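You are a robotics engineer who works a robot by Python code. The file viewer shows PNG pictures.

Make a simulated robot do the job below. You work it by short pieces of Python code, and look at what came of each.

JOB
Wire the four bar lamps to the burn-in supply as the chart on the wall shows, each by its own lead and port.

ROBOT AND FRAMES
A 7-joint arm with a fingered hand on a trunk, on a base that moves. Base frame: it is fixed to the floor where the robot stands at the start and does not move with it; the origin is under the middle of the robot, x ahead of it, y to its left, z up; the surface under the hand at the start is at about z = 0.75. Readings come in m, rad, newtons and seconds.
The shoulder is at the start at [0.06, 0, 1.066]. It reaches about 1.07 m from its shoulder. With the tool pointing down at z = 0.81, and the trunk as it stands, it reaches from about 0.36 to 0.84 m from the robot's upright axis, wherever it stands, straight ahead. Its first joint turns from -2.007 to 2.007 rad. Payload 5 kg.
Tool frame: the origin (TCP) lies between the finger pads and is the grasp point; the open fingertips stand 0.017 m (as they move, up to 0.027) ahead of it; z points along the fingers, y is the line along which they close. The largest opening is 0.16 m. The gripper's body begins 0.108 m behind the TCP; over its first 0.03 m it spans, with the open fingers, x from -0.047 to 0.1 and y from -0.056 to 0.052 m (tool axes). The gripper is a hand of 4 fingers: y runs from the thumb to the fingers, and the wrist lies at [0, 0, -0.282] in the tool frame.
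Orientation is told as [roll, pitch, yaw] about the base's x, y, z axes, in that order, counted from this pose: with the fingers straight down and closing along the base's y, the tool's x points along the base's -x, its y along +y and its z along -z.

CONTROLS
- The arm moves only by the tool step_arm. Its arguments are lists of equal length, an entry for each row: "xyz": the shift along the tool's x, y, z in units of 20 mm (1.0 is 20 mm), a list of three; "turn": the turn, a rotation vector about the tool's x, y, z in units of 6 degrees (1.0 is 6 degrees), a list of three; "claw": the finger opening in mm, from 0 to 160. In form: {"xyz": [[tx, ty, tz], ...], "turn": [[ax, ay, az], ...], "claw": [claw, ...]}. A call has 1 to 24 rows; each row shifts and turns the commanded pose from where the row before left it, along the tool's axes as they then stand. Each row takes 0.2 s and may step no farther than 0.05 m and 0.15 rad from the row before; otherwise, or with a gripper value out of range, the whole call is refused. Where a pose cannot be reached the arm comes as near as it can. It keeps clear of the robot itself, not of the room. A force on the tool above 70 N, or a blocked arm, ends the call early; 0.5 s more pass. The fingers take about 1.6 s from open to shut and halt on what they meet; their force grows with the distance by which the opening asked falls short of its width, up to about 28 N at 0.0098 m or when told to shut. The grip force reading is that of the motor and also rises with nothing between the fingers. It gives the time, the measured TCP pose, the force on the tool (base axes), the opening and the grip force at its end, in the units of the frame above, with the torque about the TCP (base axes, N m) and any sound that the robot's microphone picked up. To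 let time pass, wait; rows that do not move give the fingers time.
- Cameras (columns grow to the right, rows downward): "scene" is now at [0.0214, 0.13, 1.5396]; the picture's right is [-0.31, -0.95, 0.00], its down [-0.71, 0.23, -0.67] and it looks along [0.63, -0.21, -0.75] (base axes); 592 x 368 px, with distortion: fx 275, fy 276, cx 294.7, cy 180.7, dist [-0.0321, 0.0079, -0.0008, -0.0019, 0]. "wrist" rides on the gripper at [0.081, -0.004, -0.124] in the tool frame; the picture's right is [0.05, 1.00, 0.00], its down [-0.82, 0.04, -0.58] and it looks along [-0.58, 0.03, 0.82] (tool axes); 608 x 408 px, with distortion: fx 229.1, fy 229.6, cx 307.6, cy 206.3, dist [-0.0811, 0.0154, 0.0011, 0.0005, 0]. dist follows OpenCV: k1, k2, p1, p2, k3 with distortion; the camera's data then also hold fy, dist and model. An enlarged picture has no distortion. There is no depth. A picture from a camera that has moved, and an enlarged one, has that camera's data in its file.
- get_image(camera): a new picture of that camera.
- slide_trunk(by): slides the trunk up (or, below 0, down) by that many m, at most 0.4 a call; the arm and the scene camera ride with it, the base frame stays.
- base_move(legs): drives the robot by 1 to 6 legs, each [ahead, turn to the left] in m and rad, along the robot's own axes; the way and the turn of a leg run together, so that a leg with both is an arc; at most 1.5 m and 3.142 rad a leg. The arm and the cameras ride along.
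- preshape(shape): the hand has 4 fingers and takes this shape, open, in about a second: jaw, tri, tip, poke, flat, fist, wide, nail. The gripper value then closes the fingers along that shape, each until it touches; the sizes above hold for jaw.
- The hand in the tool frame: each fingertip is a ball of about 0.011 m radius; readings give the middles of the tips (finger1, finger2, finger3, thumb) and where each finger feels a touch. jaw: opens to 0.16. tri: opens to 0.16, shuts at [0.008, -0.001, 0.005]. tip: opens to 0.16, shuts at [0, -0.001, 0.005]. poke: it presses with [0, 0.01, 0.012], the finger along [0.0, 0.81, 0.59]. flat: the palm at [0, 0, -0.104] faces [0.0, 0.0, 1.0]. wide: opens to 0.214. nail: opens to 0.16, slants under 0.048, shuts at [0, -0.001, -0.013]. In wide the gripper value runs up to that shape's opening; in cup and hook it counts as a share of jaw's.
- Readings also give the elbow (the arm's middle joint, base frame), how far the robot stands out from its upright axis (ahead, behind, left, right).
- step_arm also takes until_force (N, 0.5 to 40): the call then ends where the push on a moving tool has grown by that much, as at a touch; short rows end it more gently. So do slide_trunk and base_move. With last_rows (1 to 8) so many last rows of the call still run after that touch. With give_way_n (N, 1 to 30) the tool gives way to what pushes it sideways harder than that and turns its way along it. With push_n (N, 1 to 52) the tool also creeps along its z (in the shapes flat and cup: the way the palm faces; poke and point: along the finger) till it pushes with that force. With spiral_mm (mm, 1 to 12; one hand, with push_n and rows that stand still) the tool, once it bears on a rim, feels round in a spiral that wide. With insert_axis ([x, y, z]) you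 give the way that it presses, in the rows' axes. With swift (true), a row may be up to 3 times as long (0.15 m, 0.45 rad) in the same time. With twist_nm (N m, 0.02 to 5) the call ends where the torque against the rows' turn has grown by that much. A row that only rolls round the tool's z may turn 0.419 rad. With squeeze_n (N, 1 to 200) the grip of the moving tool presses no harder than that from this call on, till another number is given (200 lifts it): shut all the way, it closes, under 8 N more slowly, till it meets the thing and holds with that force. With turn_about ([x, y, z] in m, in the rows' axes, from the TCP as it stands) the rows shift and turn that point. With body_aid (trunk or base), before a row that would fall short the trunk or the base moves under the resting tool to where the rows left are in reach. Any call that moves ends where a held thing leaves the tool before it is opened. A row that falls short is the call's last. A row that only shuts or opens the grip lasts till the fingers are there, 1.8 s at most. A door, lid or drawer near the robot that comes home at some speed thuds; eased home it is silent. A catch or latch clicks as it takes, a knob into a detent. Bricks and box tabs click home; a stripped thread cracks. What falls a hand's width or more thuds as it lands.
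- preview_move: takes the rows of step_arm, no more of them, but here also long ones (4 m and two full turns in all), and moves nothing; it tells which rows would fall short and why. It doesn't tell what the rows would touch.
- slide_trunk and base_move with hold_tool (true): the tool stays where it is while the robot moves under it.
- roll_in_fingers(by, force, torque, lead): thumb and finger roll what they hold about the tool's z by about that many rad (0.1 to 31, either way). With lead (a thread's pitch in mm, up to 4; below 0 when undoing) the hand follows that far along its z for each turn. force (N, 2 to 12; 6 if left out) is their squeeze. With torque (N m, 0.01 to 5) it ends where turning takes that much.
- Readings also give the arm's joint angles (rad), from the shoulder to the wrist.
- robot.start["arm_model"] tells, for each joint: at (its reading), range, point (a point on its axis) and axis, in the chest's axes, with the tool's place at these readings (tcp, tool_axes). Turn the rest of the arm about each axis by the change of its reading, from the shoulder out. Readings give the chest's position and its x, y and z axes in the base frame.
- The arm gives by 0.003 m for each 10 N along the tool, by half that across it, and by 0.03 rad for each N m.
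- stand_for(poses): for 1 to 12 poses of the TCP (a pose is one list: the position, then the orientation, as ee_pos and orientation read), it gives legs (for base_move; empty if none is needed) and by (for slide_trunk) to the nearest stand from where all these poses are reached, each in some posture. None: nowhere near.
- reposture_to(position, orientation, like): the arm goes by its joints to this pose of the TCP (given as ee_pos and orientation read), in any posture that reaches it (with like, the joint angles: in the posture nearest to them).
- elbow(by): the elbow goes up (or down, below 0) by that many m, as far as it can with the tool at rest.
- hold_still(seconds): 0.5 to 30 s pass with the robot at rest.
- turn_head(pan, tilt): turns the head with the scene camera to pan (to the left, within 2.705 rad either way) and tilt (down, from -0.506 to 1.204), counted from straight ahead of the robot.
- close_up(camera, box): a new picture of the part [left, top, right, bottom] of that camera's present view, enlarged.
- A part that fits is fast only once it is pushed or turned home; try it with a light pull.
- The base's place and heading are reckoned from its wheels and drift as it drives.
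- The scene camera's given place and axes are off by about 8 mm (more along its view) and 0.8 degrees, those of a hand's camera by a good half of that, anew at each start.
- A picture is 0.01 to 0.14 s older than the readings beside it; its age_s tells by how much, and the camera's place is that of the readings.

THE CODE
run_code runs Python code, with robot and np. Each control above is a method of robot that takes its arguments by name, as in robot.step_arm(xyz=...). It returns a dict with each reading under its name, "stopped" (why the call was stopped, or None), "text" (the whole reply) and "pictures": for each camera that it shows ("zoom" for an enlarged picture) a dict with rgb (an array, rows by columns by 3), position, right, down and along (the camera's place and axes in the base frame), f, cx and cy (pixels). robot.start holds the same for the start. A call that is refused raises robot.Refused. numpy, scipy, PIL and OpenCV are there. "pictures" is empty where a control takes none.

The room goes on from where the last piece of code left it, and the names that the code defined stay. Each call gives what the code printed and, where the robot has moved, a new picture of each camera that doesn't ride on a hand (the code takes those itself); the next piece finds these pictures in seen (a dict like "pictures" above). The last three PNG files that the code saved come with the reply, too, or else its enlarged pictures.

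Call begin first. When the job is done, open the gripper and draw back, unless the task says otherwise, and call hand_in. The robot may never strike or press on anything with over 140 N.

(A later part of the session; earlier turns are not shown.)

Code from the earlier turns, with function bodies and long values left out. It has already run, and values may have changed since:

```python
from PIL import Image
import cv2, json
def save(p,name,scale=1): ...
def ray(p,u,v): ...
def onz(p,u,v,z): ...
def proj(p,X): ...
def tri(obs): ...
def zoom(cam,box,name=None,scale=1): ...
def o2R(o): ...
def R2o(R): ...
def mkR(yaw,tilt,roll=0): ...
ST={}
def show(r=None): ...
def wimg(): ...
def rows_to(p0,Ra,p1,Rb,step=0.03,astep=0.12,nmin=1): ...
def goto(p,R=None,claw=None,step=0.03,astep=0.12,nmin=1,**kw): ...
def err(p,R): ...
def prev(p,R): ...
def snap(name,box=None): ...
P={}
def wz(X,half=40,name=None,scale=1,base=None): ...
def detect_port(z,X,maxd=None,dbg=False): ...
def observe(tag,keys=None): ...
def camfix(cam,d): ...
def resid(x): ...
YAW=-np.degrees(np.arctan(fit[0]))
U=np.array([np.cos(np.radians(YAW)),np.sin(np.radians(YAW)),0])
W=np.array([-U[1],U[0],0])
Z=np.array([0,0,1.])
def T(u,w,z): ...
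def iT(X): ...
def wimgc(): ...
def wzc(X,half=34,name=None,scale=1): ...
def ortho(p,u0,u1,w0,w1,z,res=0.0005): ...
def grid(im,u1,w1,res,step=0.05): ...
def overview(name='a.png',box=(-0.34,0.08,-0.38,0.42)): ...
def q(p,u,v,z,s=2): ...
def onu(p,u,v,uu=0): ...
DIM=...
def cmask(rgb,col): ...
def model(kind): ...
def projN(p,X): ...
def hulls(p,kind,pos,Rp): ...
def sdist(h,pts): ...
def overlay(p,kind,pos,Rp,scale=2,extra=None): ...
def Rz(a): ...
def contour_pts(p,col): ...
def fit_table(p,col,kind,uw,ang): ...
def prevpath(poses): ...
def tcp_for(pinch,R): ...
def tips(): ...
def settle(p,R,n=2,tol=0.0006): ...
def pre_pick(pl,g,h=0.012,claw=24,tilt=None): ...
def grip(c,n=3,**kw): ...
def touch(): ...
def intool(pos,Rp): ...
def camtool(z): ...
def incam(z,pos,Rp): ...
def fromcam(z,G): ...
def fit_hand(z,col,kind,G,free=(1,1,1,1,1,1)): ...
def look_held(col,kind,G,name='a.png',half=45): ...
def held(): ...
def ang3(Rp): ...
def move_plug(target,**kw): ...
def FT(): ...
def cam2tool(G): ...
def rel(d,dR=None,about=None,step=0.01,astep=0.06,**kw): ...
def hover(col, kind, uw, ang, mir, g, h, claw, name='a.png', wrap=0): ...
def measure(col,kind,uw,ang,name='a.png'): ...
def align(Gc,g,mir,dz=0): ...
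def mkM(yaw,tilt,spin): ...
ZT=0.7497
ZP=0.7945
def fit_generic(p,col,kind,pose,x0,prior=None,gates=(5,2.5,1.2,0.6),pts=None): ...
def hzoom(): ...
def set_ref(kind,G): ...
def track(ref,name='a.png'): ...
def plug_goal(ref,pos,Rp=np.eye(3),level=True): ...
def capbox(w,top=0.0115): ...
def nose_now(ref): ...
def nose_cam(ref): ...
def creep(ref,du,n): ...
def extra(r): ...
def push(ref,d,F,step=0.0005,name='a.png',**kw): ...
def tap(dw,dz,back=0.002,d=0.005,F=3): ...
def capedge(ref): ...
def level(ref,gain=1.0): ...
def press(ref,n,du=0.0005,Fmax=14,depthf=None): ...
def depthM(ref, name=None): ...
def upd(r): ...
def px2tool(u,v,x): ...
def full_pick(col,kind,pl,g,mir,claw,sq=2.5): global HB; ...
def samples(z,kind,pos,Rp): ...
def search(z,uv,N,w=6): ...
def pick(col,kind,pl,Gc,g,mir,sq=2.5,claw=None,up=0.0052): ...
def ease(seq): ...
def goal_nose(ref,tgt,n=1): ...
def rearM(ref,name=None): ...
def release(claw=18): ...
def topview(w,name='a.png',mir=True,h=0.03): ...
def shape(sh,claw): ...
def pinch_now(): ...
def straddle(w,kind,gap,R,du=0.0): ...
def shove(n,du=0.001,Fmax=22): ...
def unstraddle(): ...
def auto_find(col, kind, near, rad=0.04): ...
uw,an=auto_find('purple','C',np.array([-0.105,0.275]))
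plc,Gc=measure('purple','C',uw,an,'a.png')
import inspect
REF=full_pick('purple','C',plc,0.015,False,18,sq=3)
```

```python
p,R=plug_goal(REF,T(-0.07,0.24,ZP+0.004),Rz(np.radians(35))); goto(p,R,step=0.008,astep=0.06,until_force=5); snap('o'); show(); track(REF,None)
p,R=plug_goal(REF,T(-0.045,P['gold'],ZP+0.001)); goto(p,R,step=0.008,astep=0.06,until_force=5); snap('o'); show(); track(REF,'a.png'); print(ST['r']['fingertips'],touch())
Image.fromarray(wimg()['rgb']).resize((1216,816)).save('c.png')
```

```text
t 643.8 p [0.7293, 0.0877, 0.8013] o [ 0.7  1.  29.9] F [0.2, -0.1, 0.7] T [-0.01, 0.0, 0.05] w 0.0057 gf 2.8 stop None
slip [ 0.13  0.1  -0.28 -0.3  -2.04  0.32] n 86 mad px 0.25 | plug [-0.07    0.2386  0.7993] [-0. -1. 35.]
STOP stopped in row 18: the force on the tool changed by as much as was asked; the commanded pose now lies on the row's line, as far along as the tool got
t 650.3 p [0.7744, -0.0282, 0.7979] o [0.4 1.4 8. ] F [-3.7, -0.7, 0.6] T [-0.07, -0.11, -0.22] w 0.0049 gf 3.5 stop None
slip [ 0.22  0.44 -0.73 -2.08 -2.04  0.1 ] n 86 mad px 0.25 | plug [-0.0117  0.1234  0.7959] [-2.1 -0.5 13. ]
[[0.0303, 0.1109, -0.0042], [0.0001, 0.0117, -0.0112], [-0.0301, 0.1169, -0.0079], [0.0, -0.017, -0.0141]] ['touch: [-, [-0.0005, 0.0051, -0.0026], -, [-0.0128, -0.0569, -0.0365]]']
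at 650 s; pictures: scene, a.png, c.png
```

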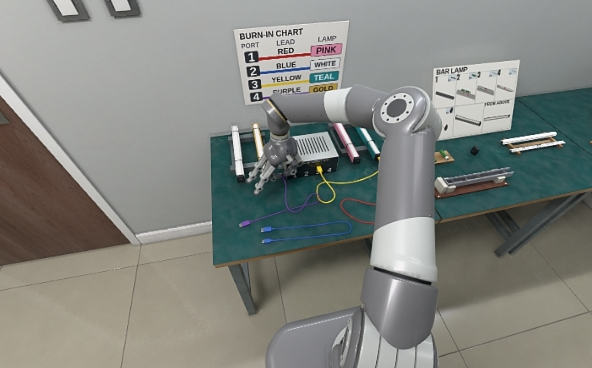

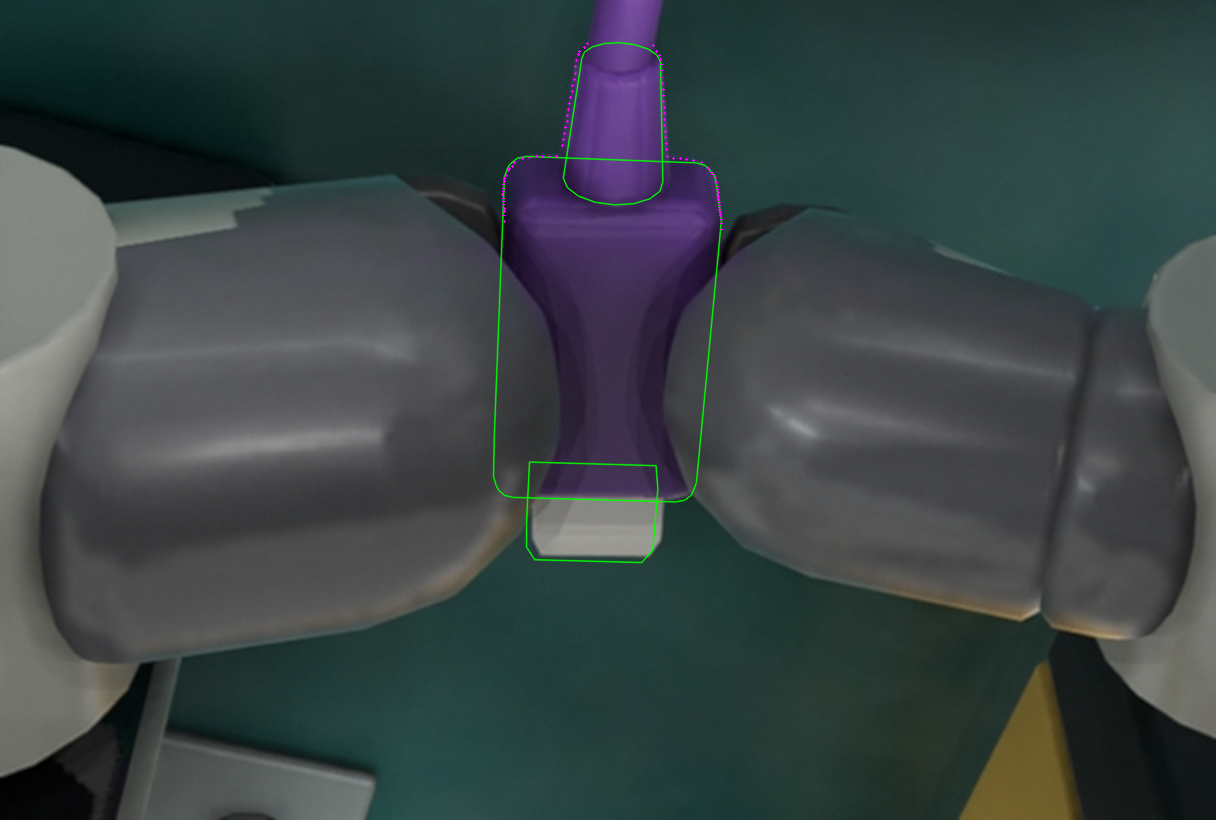

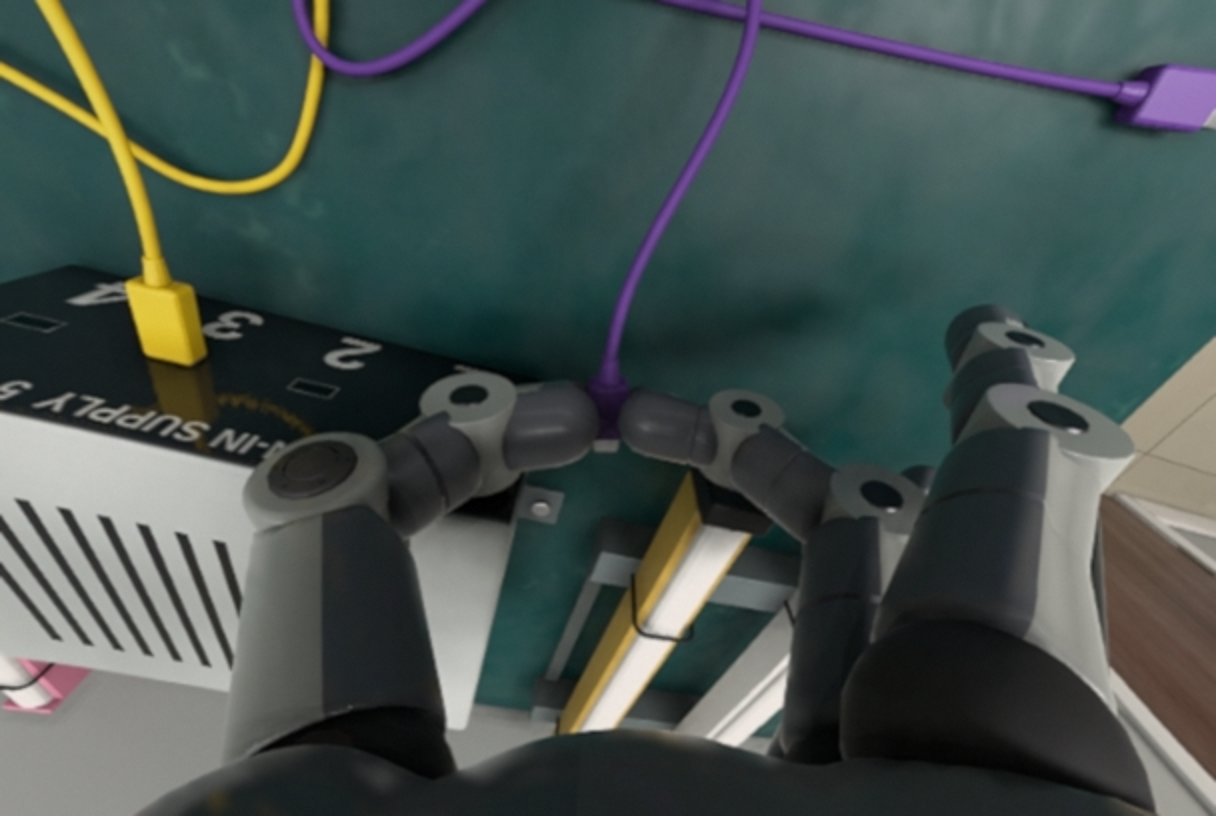

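```python
print(P)
rel(-U*0.035,step=0.006); snap('o'); show(); track(REF,None); print(touch())
```

```text
{'p1': array([ 0.79484066, -0.0824336 ,  0.7945    ]), 'p2': array([ 0.79009058, -0.12818769,  0.7945    ]), 'p3': array([ 0.78534049, -0.17394178,  0.7945    ]), 'p4': array([ 0.78059041, -0.21969587,  0.7945    ]), 'white': array([0.81559647, 0.11749187, 0.7945    ]), 'gold': array([0.80630283, 0.027973  , 0.7945    ]), 'pink': array([ 0.76912825, -0.33010248,  0.7945    ]), 'teal': array([ 0.7598346 , -0.41962135,  0.7945    ])}
t 652.3 p [0.7403, -0.0247, 0.799] o [0.3 1.6 8.3] F [-0.3, 0.1, -0.2] T [-0.01, 0.0, 0.0] w 0.0049 gf 2.7 stop None
slip [ 0.19  0.45 -0.65 -1.71 -2.74  0.11] n 86 mad px 0.25 | plug [-0.0448  0.123   0.7974] [-1.7 -1.  13.3]
['touch: [-, [0.0004, 0.005, -0.0026], -, [-0.0016, -0.0084, -0.0024]]']
at 652 s; pictures: scene, 1494_zoom.png
```

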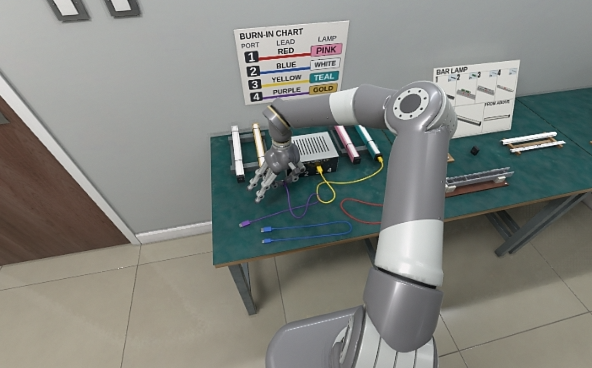

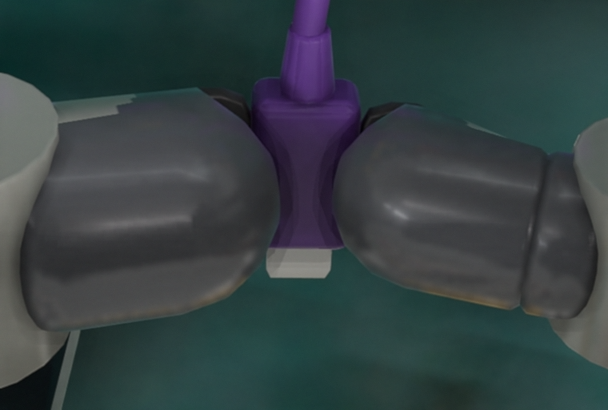

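```python
PW={k:float(iT(v)[1]) for k,v in P.items()}; print(PW)
p,R=plug_goal(REF,T(-0.045,PW['gold'],ZP+0.001)); print(iT(p)); goto(p,R,step=0.008,astep=0.06,until_force=4); snap('o'); show(); track(REF,'a.png'); print([iT(t).round(4) for t in tips()],touch())
Image.fromarray(wimg()['rgb']).resize((1216,816)).save('c.png')
z=wzc(P['gold'],40); b=detect_port(z,P['gold']); print(b); im=z['rgb'].copy(); cv2.drawMarker(im,tuple(np.round(proj(z,P['gold'])).astype(int)),(255,0,0),cv2.MARKER_CROSS,14,1); Image.fromarray(im).resize((1216,816)).save('b.png')
```

```text
{'p1': 0.06879999999999999, 'p2': 0.022799999999999987, 'p3': -0.02320000000000002, 'p4': -0.0692, 'white': 0.2698, 'gold': 0.17979999999999996, 'pink': -0.18019999999999997, 'teal': -0.27020000000000005}
[-0.06128189  0.18107722  0.79709708]
t 655.7 p [0.7448, 0.0343, 0.7964] o [ 2.3  2.5 -4.8] F [0.3, 0.2, 0.0] T [0.0, 0.03, 0.01] w 0.0049 gf 3.5 stop None
slip [ 0.09  0.48 -0.58 -1.93 -1.46  0.23] n 86 mad px 0.24 | plug [-0.0465  0.1797  0.7943] [-0.1  1.2  0.1]
[array([-0.0941,  0.2898,  0.8063]), array([-0.0618,  0.191 ,  0.8081]), array([-0.0337,  0.2968,  0.8077]), array([-0.0613,  0.163 ,  0.8092])] ['touch: [-, [0.0, 0.0055, -0.0031], -, [-0.0002, -0.008, -0.0022]]']
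(np.float64(1.0734451572655768), array([311.57423116, 202.97722898]), array([[279, 192],
       [279, 213],
       [344, 213],
       [343, 193]], dtype=int32), np.float64(31.94404704744514), np.float64(35.265407218175085))
at 656 s; pictures: scene, a.png, c.png, b.png
```

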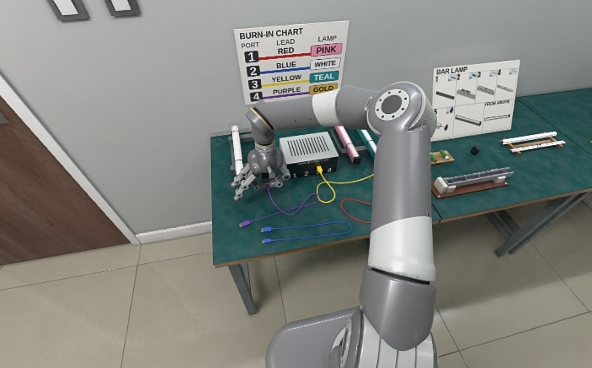

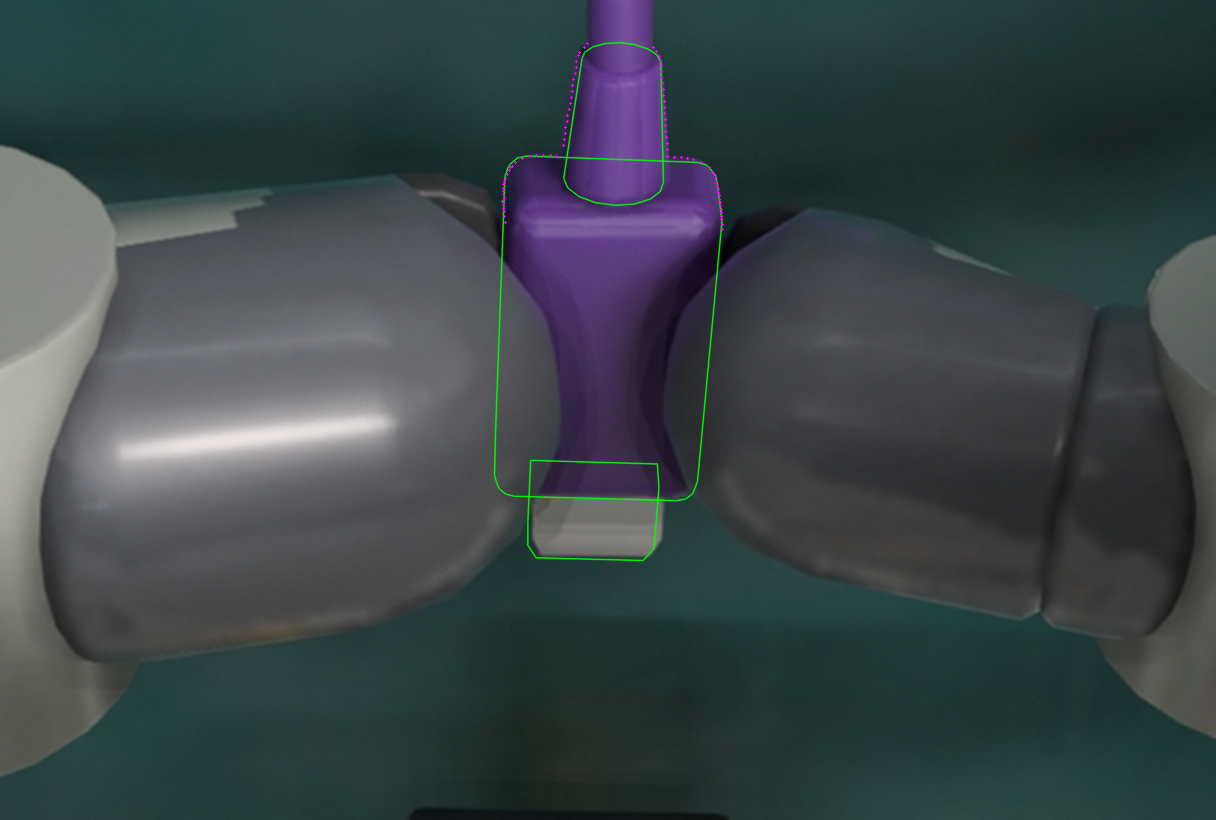

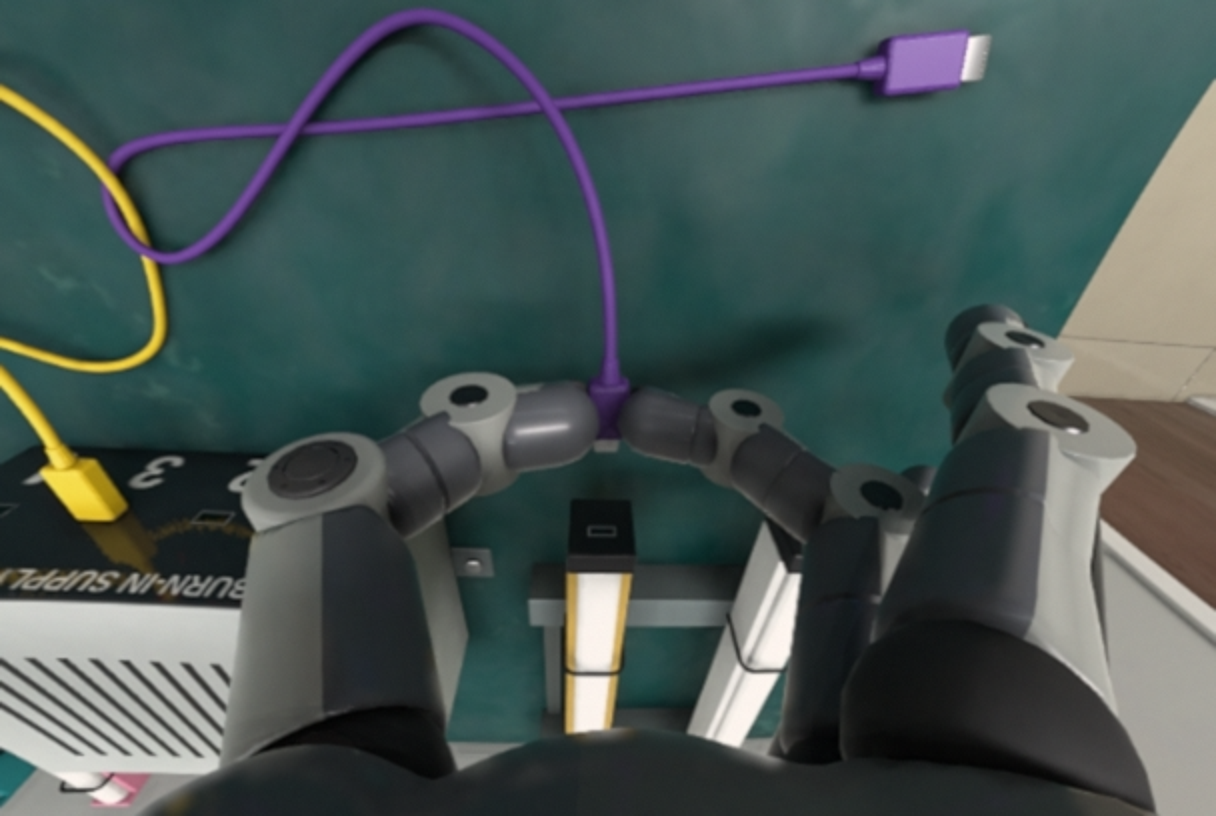

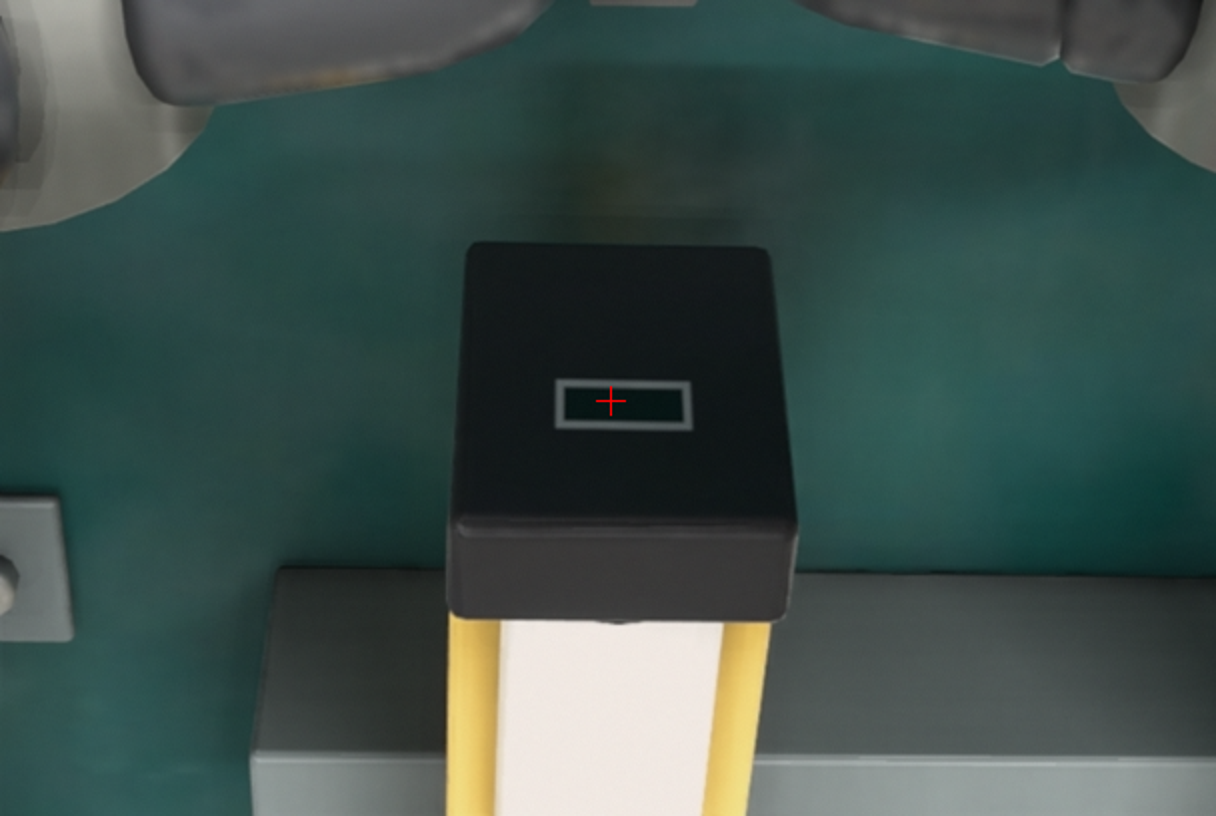

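```python
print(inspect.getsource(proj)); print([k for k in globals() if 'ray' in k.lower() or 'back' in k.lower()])
def portrel(ref,key,name='b.png',half=40):
    z=wzc(P[key],half); b=detect_port(z,P[key],maxd=5); im=z['rgb'].copy()
    pos,Rp=fromcam(z,ref['G']); nose=iT(pos+Rp[:,0]*DIM[ref['kind']]['nl'])
    if name: Image.fromarray(overlay(z,ref['kind'],pos,Rp)).save(name)
    if b is None: print('no port; nose',nose.round(4)); return None
    d=z['along']+z['right']*(b[1][0]-z['cx'])/z['f']+z['down']*(b[1][1]-z['cy'])/z.get('fy',z['f'])
    t=-iT(z['position'])[0]/(d@U); X=iT(z['position']+t*d)
    q=b[2].astype(float)
    print('port cam',(X*1000).round(1),'nose cam',(nose*1000).round(1),'port-nose',((X-nose)*1000).round(1),'nose fk',(nose_now(ref)*1000).round(1))
    return X,nose
portrel(REF,'gold',None)
level(REF)
for u in (-0.028,-0.018,-0.010):
    goal_nose(REF,[u,PW['gold']+0.0005,ZP]); snap('o'); print(FT(),touch()); portrel(REF,'gold')
track(REF,'a.png')
```

```text
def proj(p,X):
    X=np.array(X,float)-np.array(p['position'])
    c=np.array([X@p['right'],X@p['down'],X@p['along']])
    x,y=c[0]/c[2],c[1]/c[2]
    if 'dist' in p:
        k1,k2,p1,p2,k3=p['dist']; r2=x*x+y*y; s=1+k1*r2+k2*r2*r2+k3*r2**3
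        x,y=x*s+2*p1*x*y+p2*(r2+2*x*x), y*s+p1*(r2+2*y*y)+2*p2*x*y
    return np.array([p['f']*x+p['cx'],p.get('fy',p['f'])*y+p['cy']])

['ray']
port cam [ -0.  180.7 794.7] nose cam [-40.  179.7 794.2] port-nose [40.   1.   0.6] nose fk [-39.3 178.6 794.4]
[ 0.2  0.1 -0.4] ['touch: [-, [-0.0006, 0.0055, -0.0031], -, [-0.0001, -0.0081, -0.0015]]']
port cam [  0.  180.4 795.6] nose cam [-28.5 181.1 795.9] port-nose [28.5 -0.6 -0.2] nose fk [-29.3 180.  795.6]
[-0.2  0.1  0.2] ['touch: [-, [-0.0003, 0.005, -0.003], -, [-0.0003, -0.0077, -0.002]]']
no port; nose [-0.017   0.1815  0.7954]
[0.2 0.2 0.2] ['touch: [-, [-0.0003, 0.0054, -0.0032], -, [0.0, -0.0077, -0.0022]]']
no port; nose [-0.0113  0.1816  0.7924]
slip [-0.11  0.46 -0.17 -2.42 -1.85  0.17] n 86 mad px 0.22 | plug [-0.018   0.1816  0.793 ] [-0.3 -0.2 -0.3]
at 661 s; pictures: scene, b.png, a.png
```

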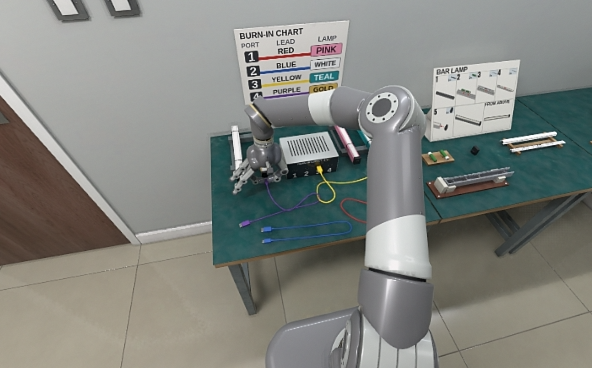

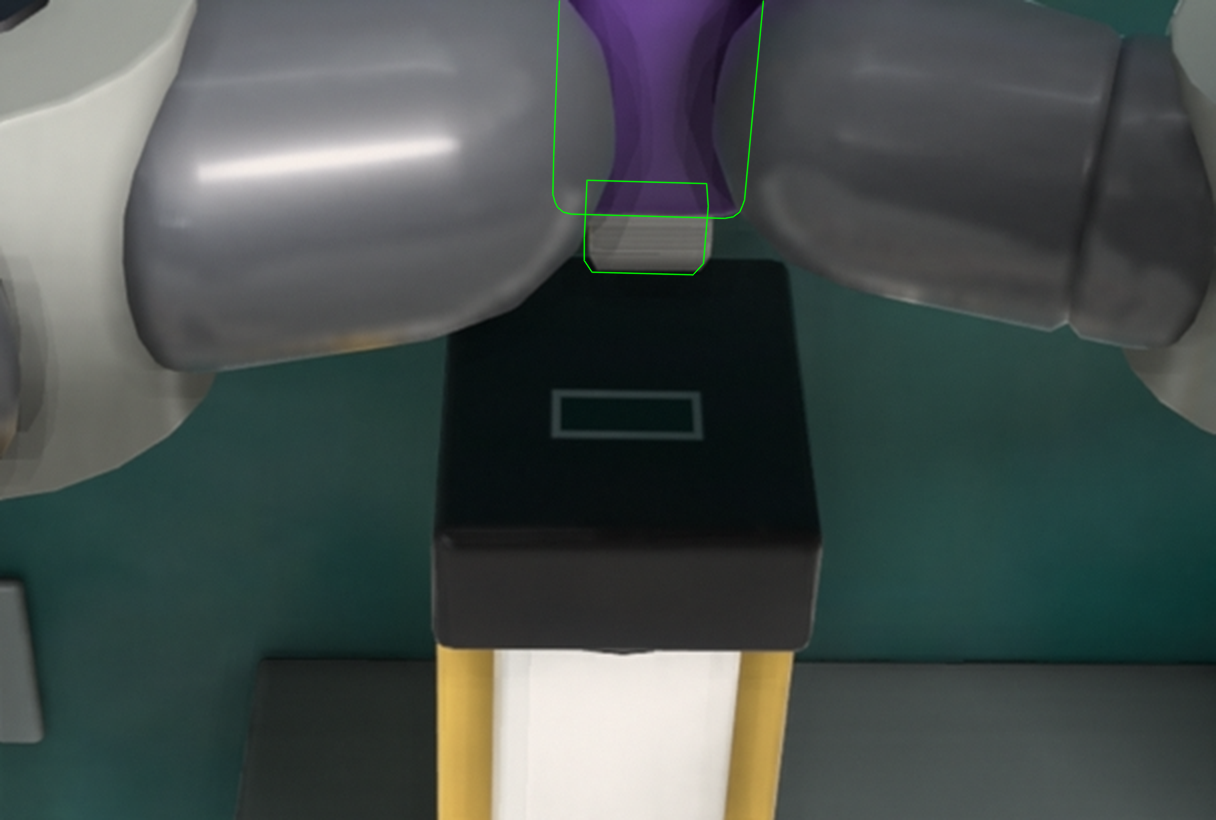

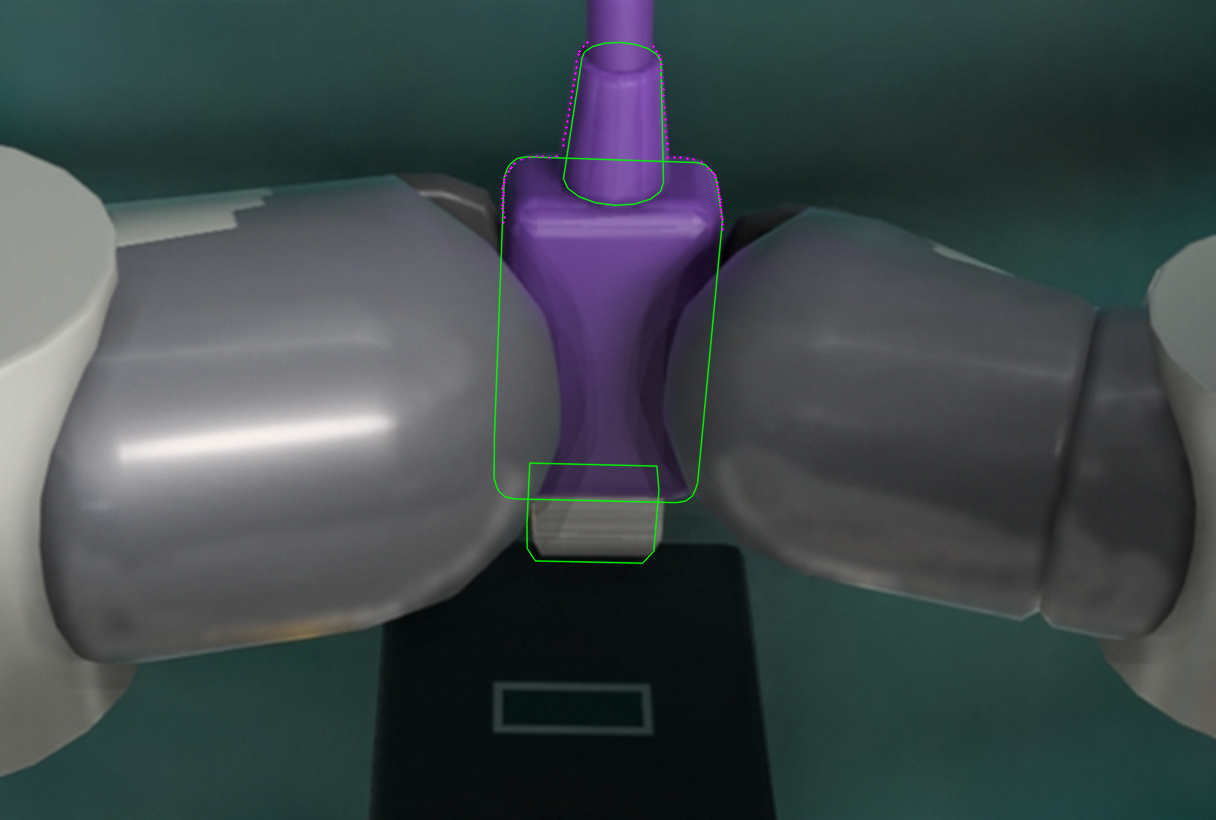

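```python
def portrel(ref,key,name='b.png',half=34,ctr=None):
    z=wzc(P[key]-U*0.004 if ctr is None else ctr,half); b=None
    for gain in (1,1.5,2.0,2.6):
        z2=dict(z); z2['rgb']=np.clip(z['rgb'].astype(float)*gain,0,255).astype(np.uint8); b=detect_port(z2,P[key],maxd=5)
        if b is not None: break
    pos,Rp=fromcam(z,ref['G']); nose=iT(pos+Rp[:,0]*DIM[ref['kind']]['nl'])
    if name:
        z2['rgb']=(255*(z['rgb']/255.)**0.6).astype(np.uint8); Image.fromarray(overlay(z2,ref['kind'],pos,Rp)).save(name)
    if b is None: print('no port; nose',nose.round(4)); return None
    d=z['along']+z['right']*(b[1][0]-z['cx'])/z['f']+z['down']*(b[1][1]-z['cy'])/z.get('fy',z['f'])
    t=-iT(z['position'])[0]/(d@U); X=iT(z['position']+t*d)
    print('port cam',(X*1000).round(1),'nose cam',(nose*1000).round(1),'port-nose',((X-nose)*1000).round(1),'nose fk',(nose_now(ref)*1000).round(1))
    return X,nose
portrel(REF,'gold'); print([iT(t).round(4) for t in tips()])
```

```text
port cam [  0.  180.9 795.2] nose cam [-11.5 181.5 793. ] port-nose [11.5 -0.6  2.2] nose fk [-11.9 179.9 793.4]
[array([-0.0656,  0.2916,  0.8041]), array([-0.0344,  0.1925,  0.8061]), array([-0.0051,  0.298 ,  0.8066]), array([-0.0342,  0.1645,  0.8072])]
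at 661 s; pictures: b.png
```

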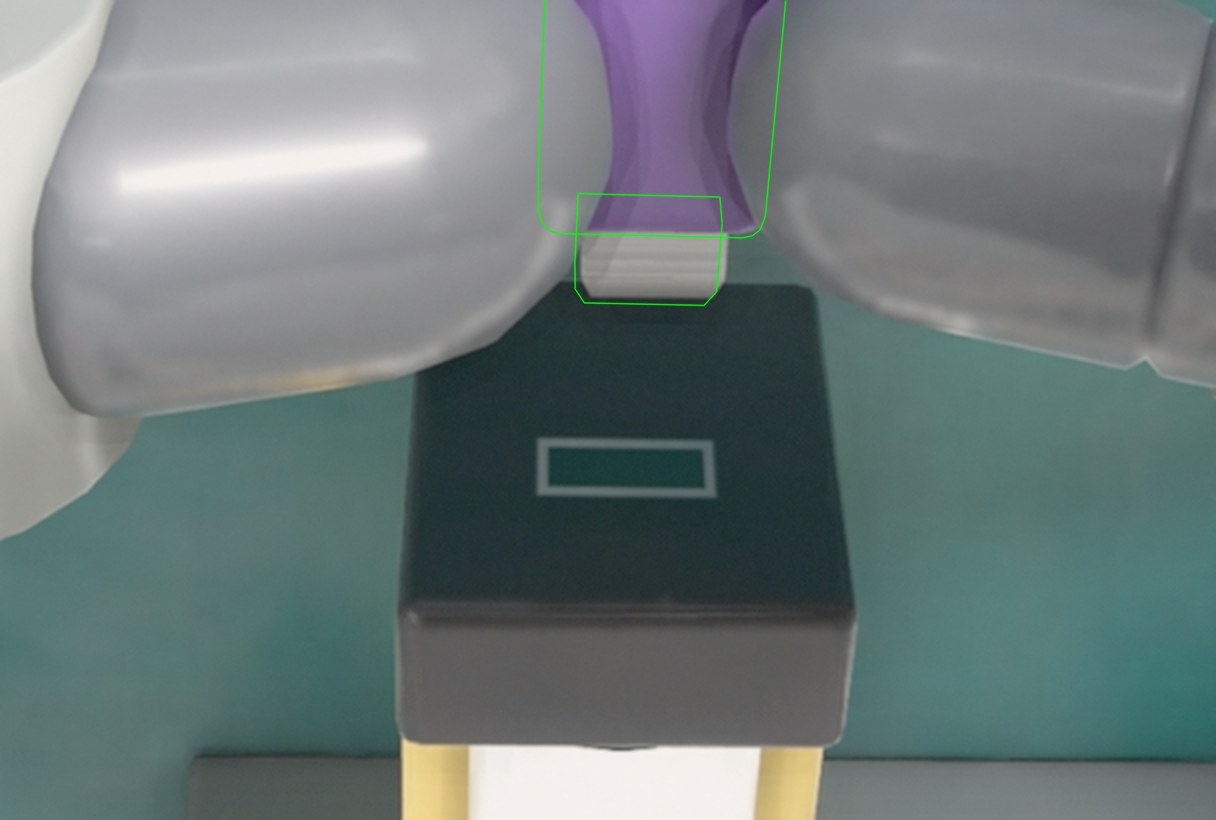

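```python
rel(U*0.004-W*0.0009+Z*0.0018,until_force=3); snap('o'); portrel(REF,'gold',None)
for i in range(2):
    rel(U*0.002,until_force=3); snap('o'); portrel(REF,'gold'); print(FT(),touch())
```

```text
port cam [  0.  180.5 795.9] nose cam [ -6.9 180.4 795.1] port-nose [6.9 0.1 0.8] nose fk [ -6.7 179.6 796.5]
port cam [  0.  180.6 794.7] nose cam [ -5.1 181.1 794.3] port-nose [ 5.1 -0.5  0.3] nose fk [ -4.9 180.7 795.2]
[0.1 0.2 0. ] ['touch: [-, [0.0001, 0.0038, -0.0012], -, [0.0002, -0.0089, -0.0014]]']
port cam [ -0.  179.  795.4] nose cam [ -3.  179.2 794.6] port-nose [ 3.  -0.2  0.8] nose fk [ -3.4 180.6 793.9]
[ 0.1  0.2 -0.2] ['touch: [-, [-0.0004, 0.0039, -0.0018], -, [-0.0004, -0.0085, -0.0024]]']
at 664 s; pictures: scene, b.png
```

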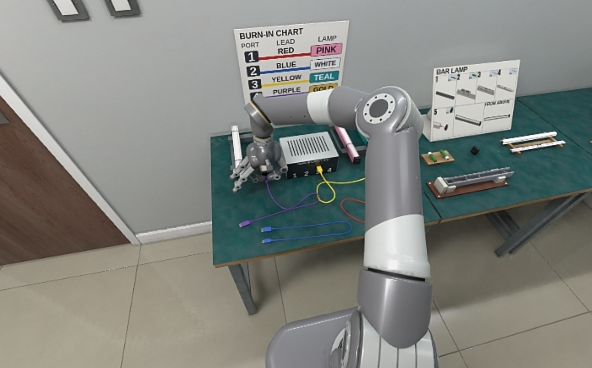

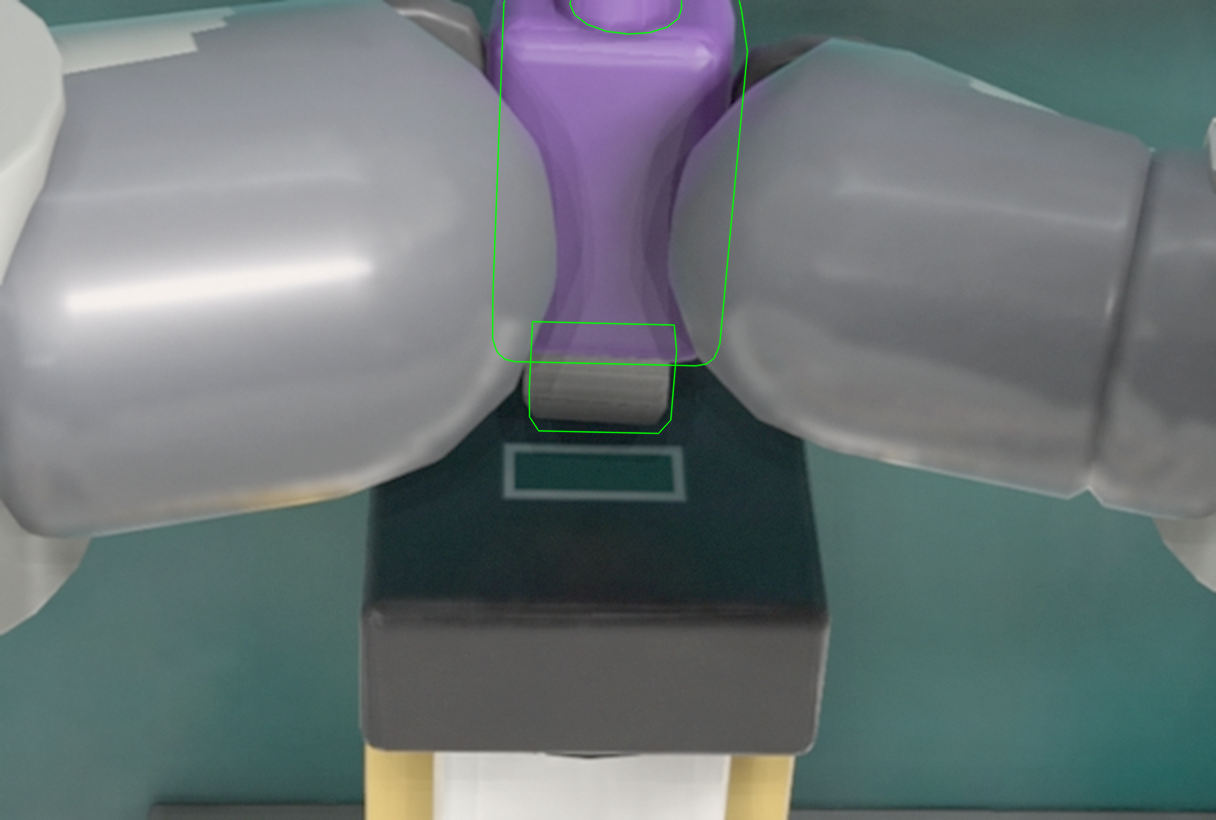

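```python
track(REF,None); print(ST['r']['grip_width'],ST['r']['fingertips'])
rel(U*0.001+Z*0.0003); snap('o'); portrel(REF,'gold',None)
for i in range(5):
    rel(U*0.0007); snap('o'); F=FT(); print(F,(nose_now(REF)*1000).round(1))
    if F[0]<-1.0: break
portrel(REF,'gold'); track(REF,'a.png')
```

```text
slip [-0.06 -0.13 -0.58  2.29 -1.52  0.5 ] n 86 mad px 0.24 | plug [-0.0094  0.1787  0.794 ] [ 4.4  0.  -0. ]
0.0046 [[0.0303, 0.1109, -0.0042], [0.0004, 0.012, -0.0122], [-0.0301, 0.1169, -0.0079], [0.0001, -0.0169, -0.0128]]
port cam [  0.  179.9 795.3] nose cam [ -2.1 179.5 794.3] port-nose [2.1 0.5 1. ] nose fk [ -2.2 179.5 794.2]
[0.1 0.  0.1] [ -1.4 180.9 794.8]
[0.2 0.5 0.1] [ -0.9 180.7 794.6]
[-0.3  0.2 -0. ] [-4.000e-01  1.804e+02  7.945e+02]
[ 0.   0.2 -0. ] [  1.3 179.  794.9]
[0.1 0.5 0.2] [  1.3 179.  795. ]
no port; nose [0.0016 0.18   0.794 ]
slip [-0.26  0.22 -0.68 -1.79  0.18  0.26] n 86 mad px 0.24 | plug [-0.0051  0.1803  0.7935] [ 0.3  1.8 -0.2]
at 670 s; pictures: scene, b.png, a.png
```

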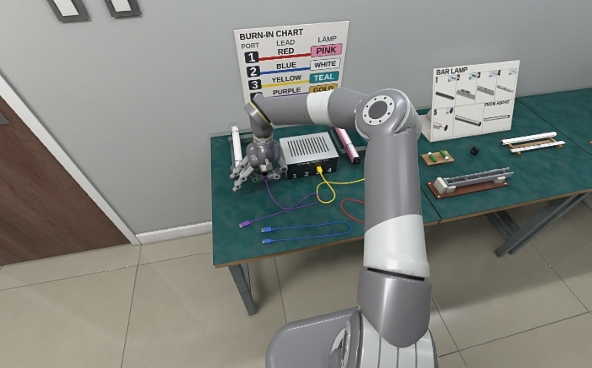

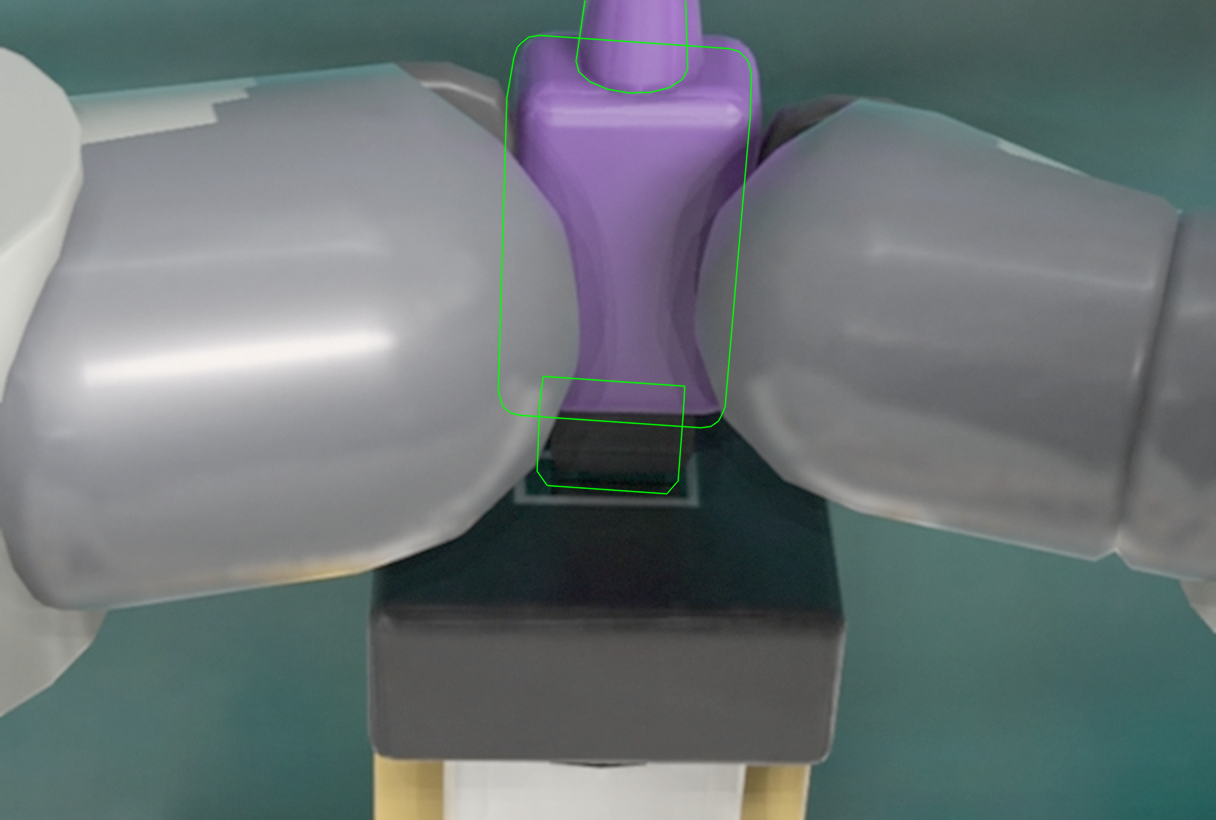

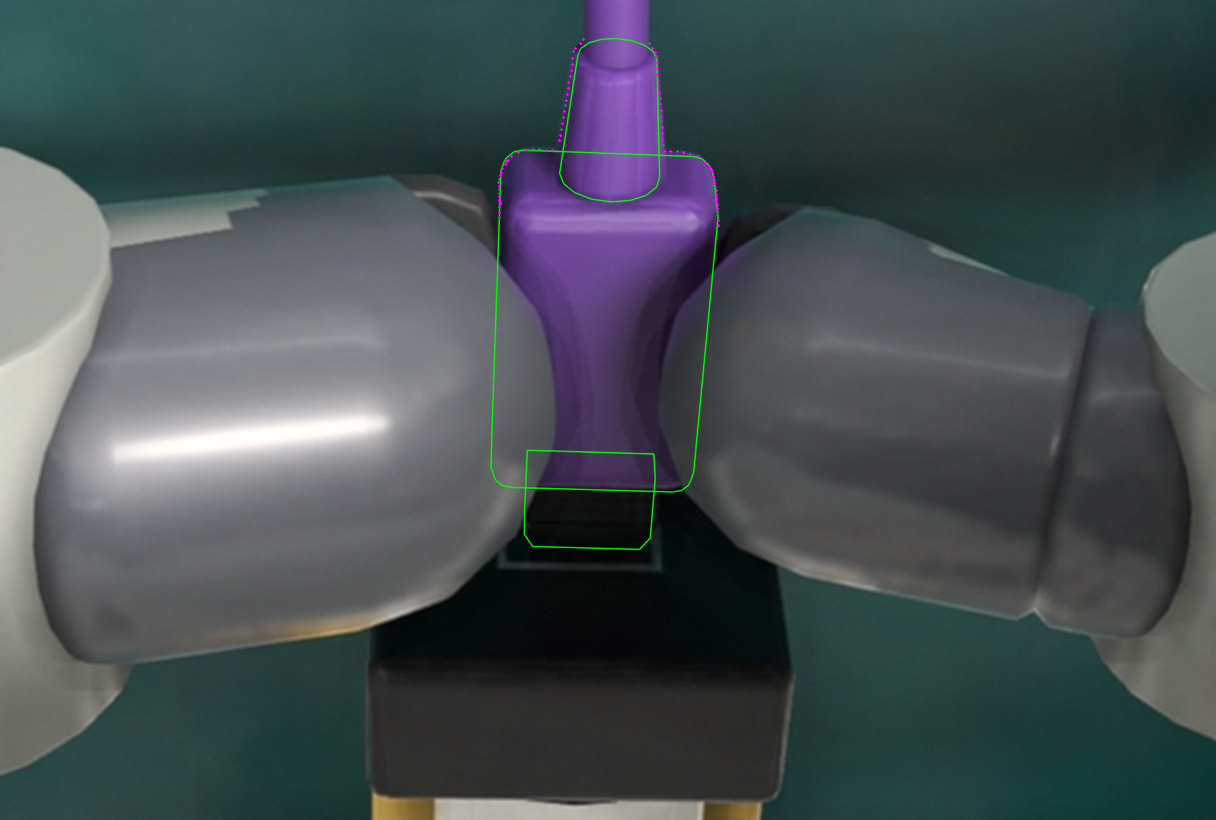

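```python
def look(ref,name='b.png',half=22,key='gold',gam=0.5):
    z=wzc(P[key]-U*0.006,half); z2=dict(z); z2['rgb']=(255*(z['rgb']/255.)**gam).astype(np.uint8); Image.fromarray(z2['rgb']).resize((1216,816),Image.BICUBIC).save(name)
rel(-W*0.0008+Z*0.0005); snap('o'); print(FT())
for sq in (4,6):
    grip(0,3,squeeze_n=sq); snap('o'); print(sq,FT(),ST['r']['grip_width'],touch(),iT(tips()[2]).round(4))
track(REF,'a.png'); look(REF)
```

```text
[-0.1  0.3 -0.4]
4 [0.6 3.1 0.2] 0.005 ['touch: [-, [0.0001, 0.0049, -0.0024], [-0.0302, 0.0994, -0.0063], [-0.0002, -0.0081, -0.002]]'] [0.0073 0.294  0.8042]
6 [0.4 4.6 1.1] 0.004 ['touch: [-, [0.0005, 0.0046, -0.0019], [-0.0299, 0.1003, -0.0051], [0.0005, -0.0083, -0.0009]]'] [0.007  0.2934 0.8045]
slip [-0.3   0.07 -1.37  3.57  1.48  0.71] n 85 mad px 0.22 | plug [-0.0056  0.1827  0.7961] [5.9 3.  0.6]
at 674 s; pictures: scene, a.png, b.png
```

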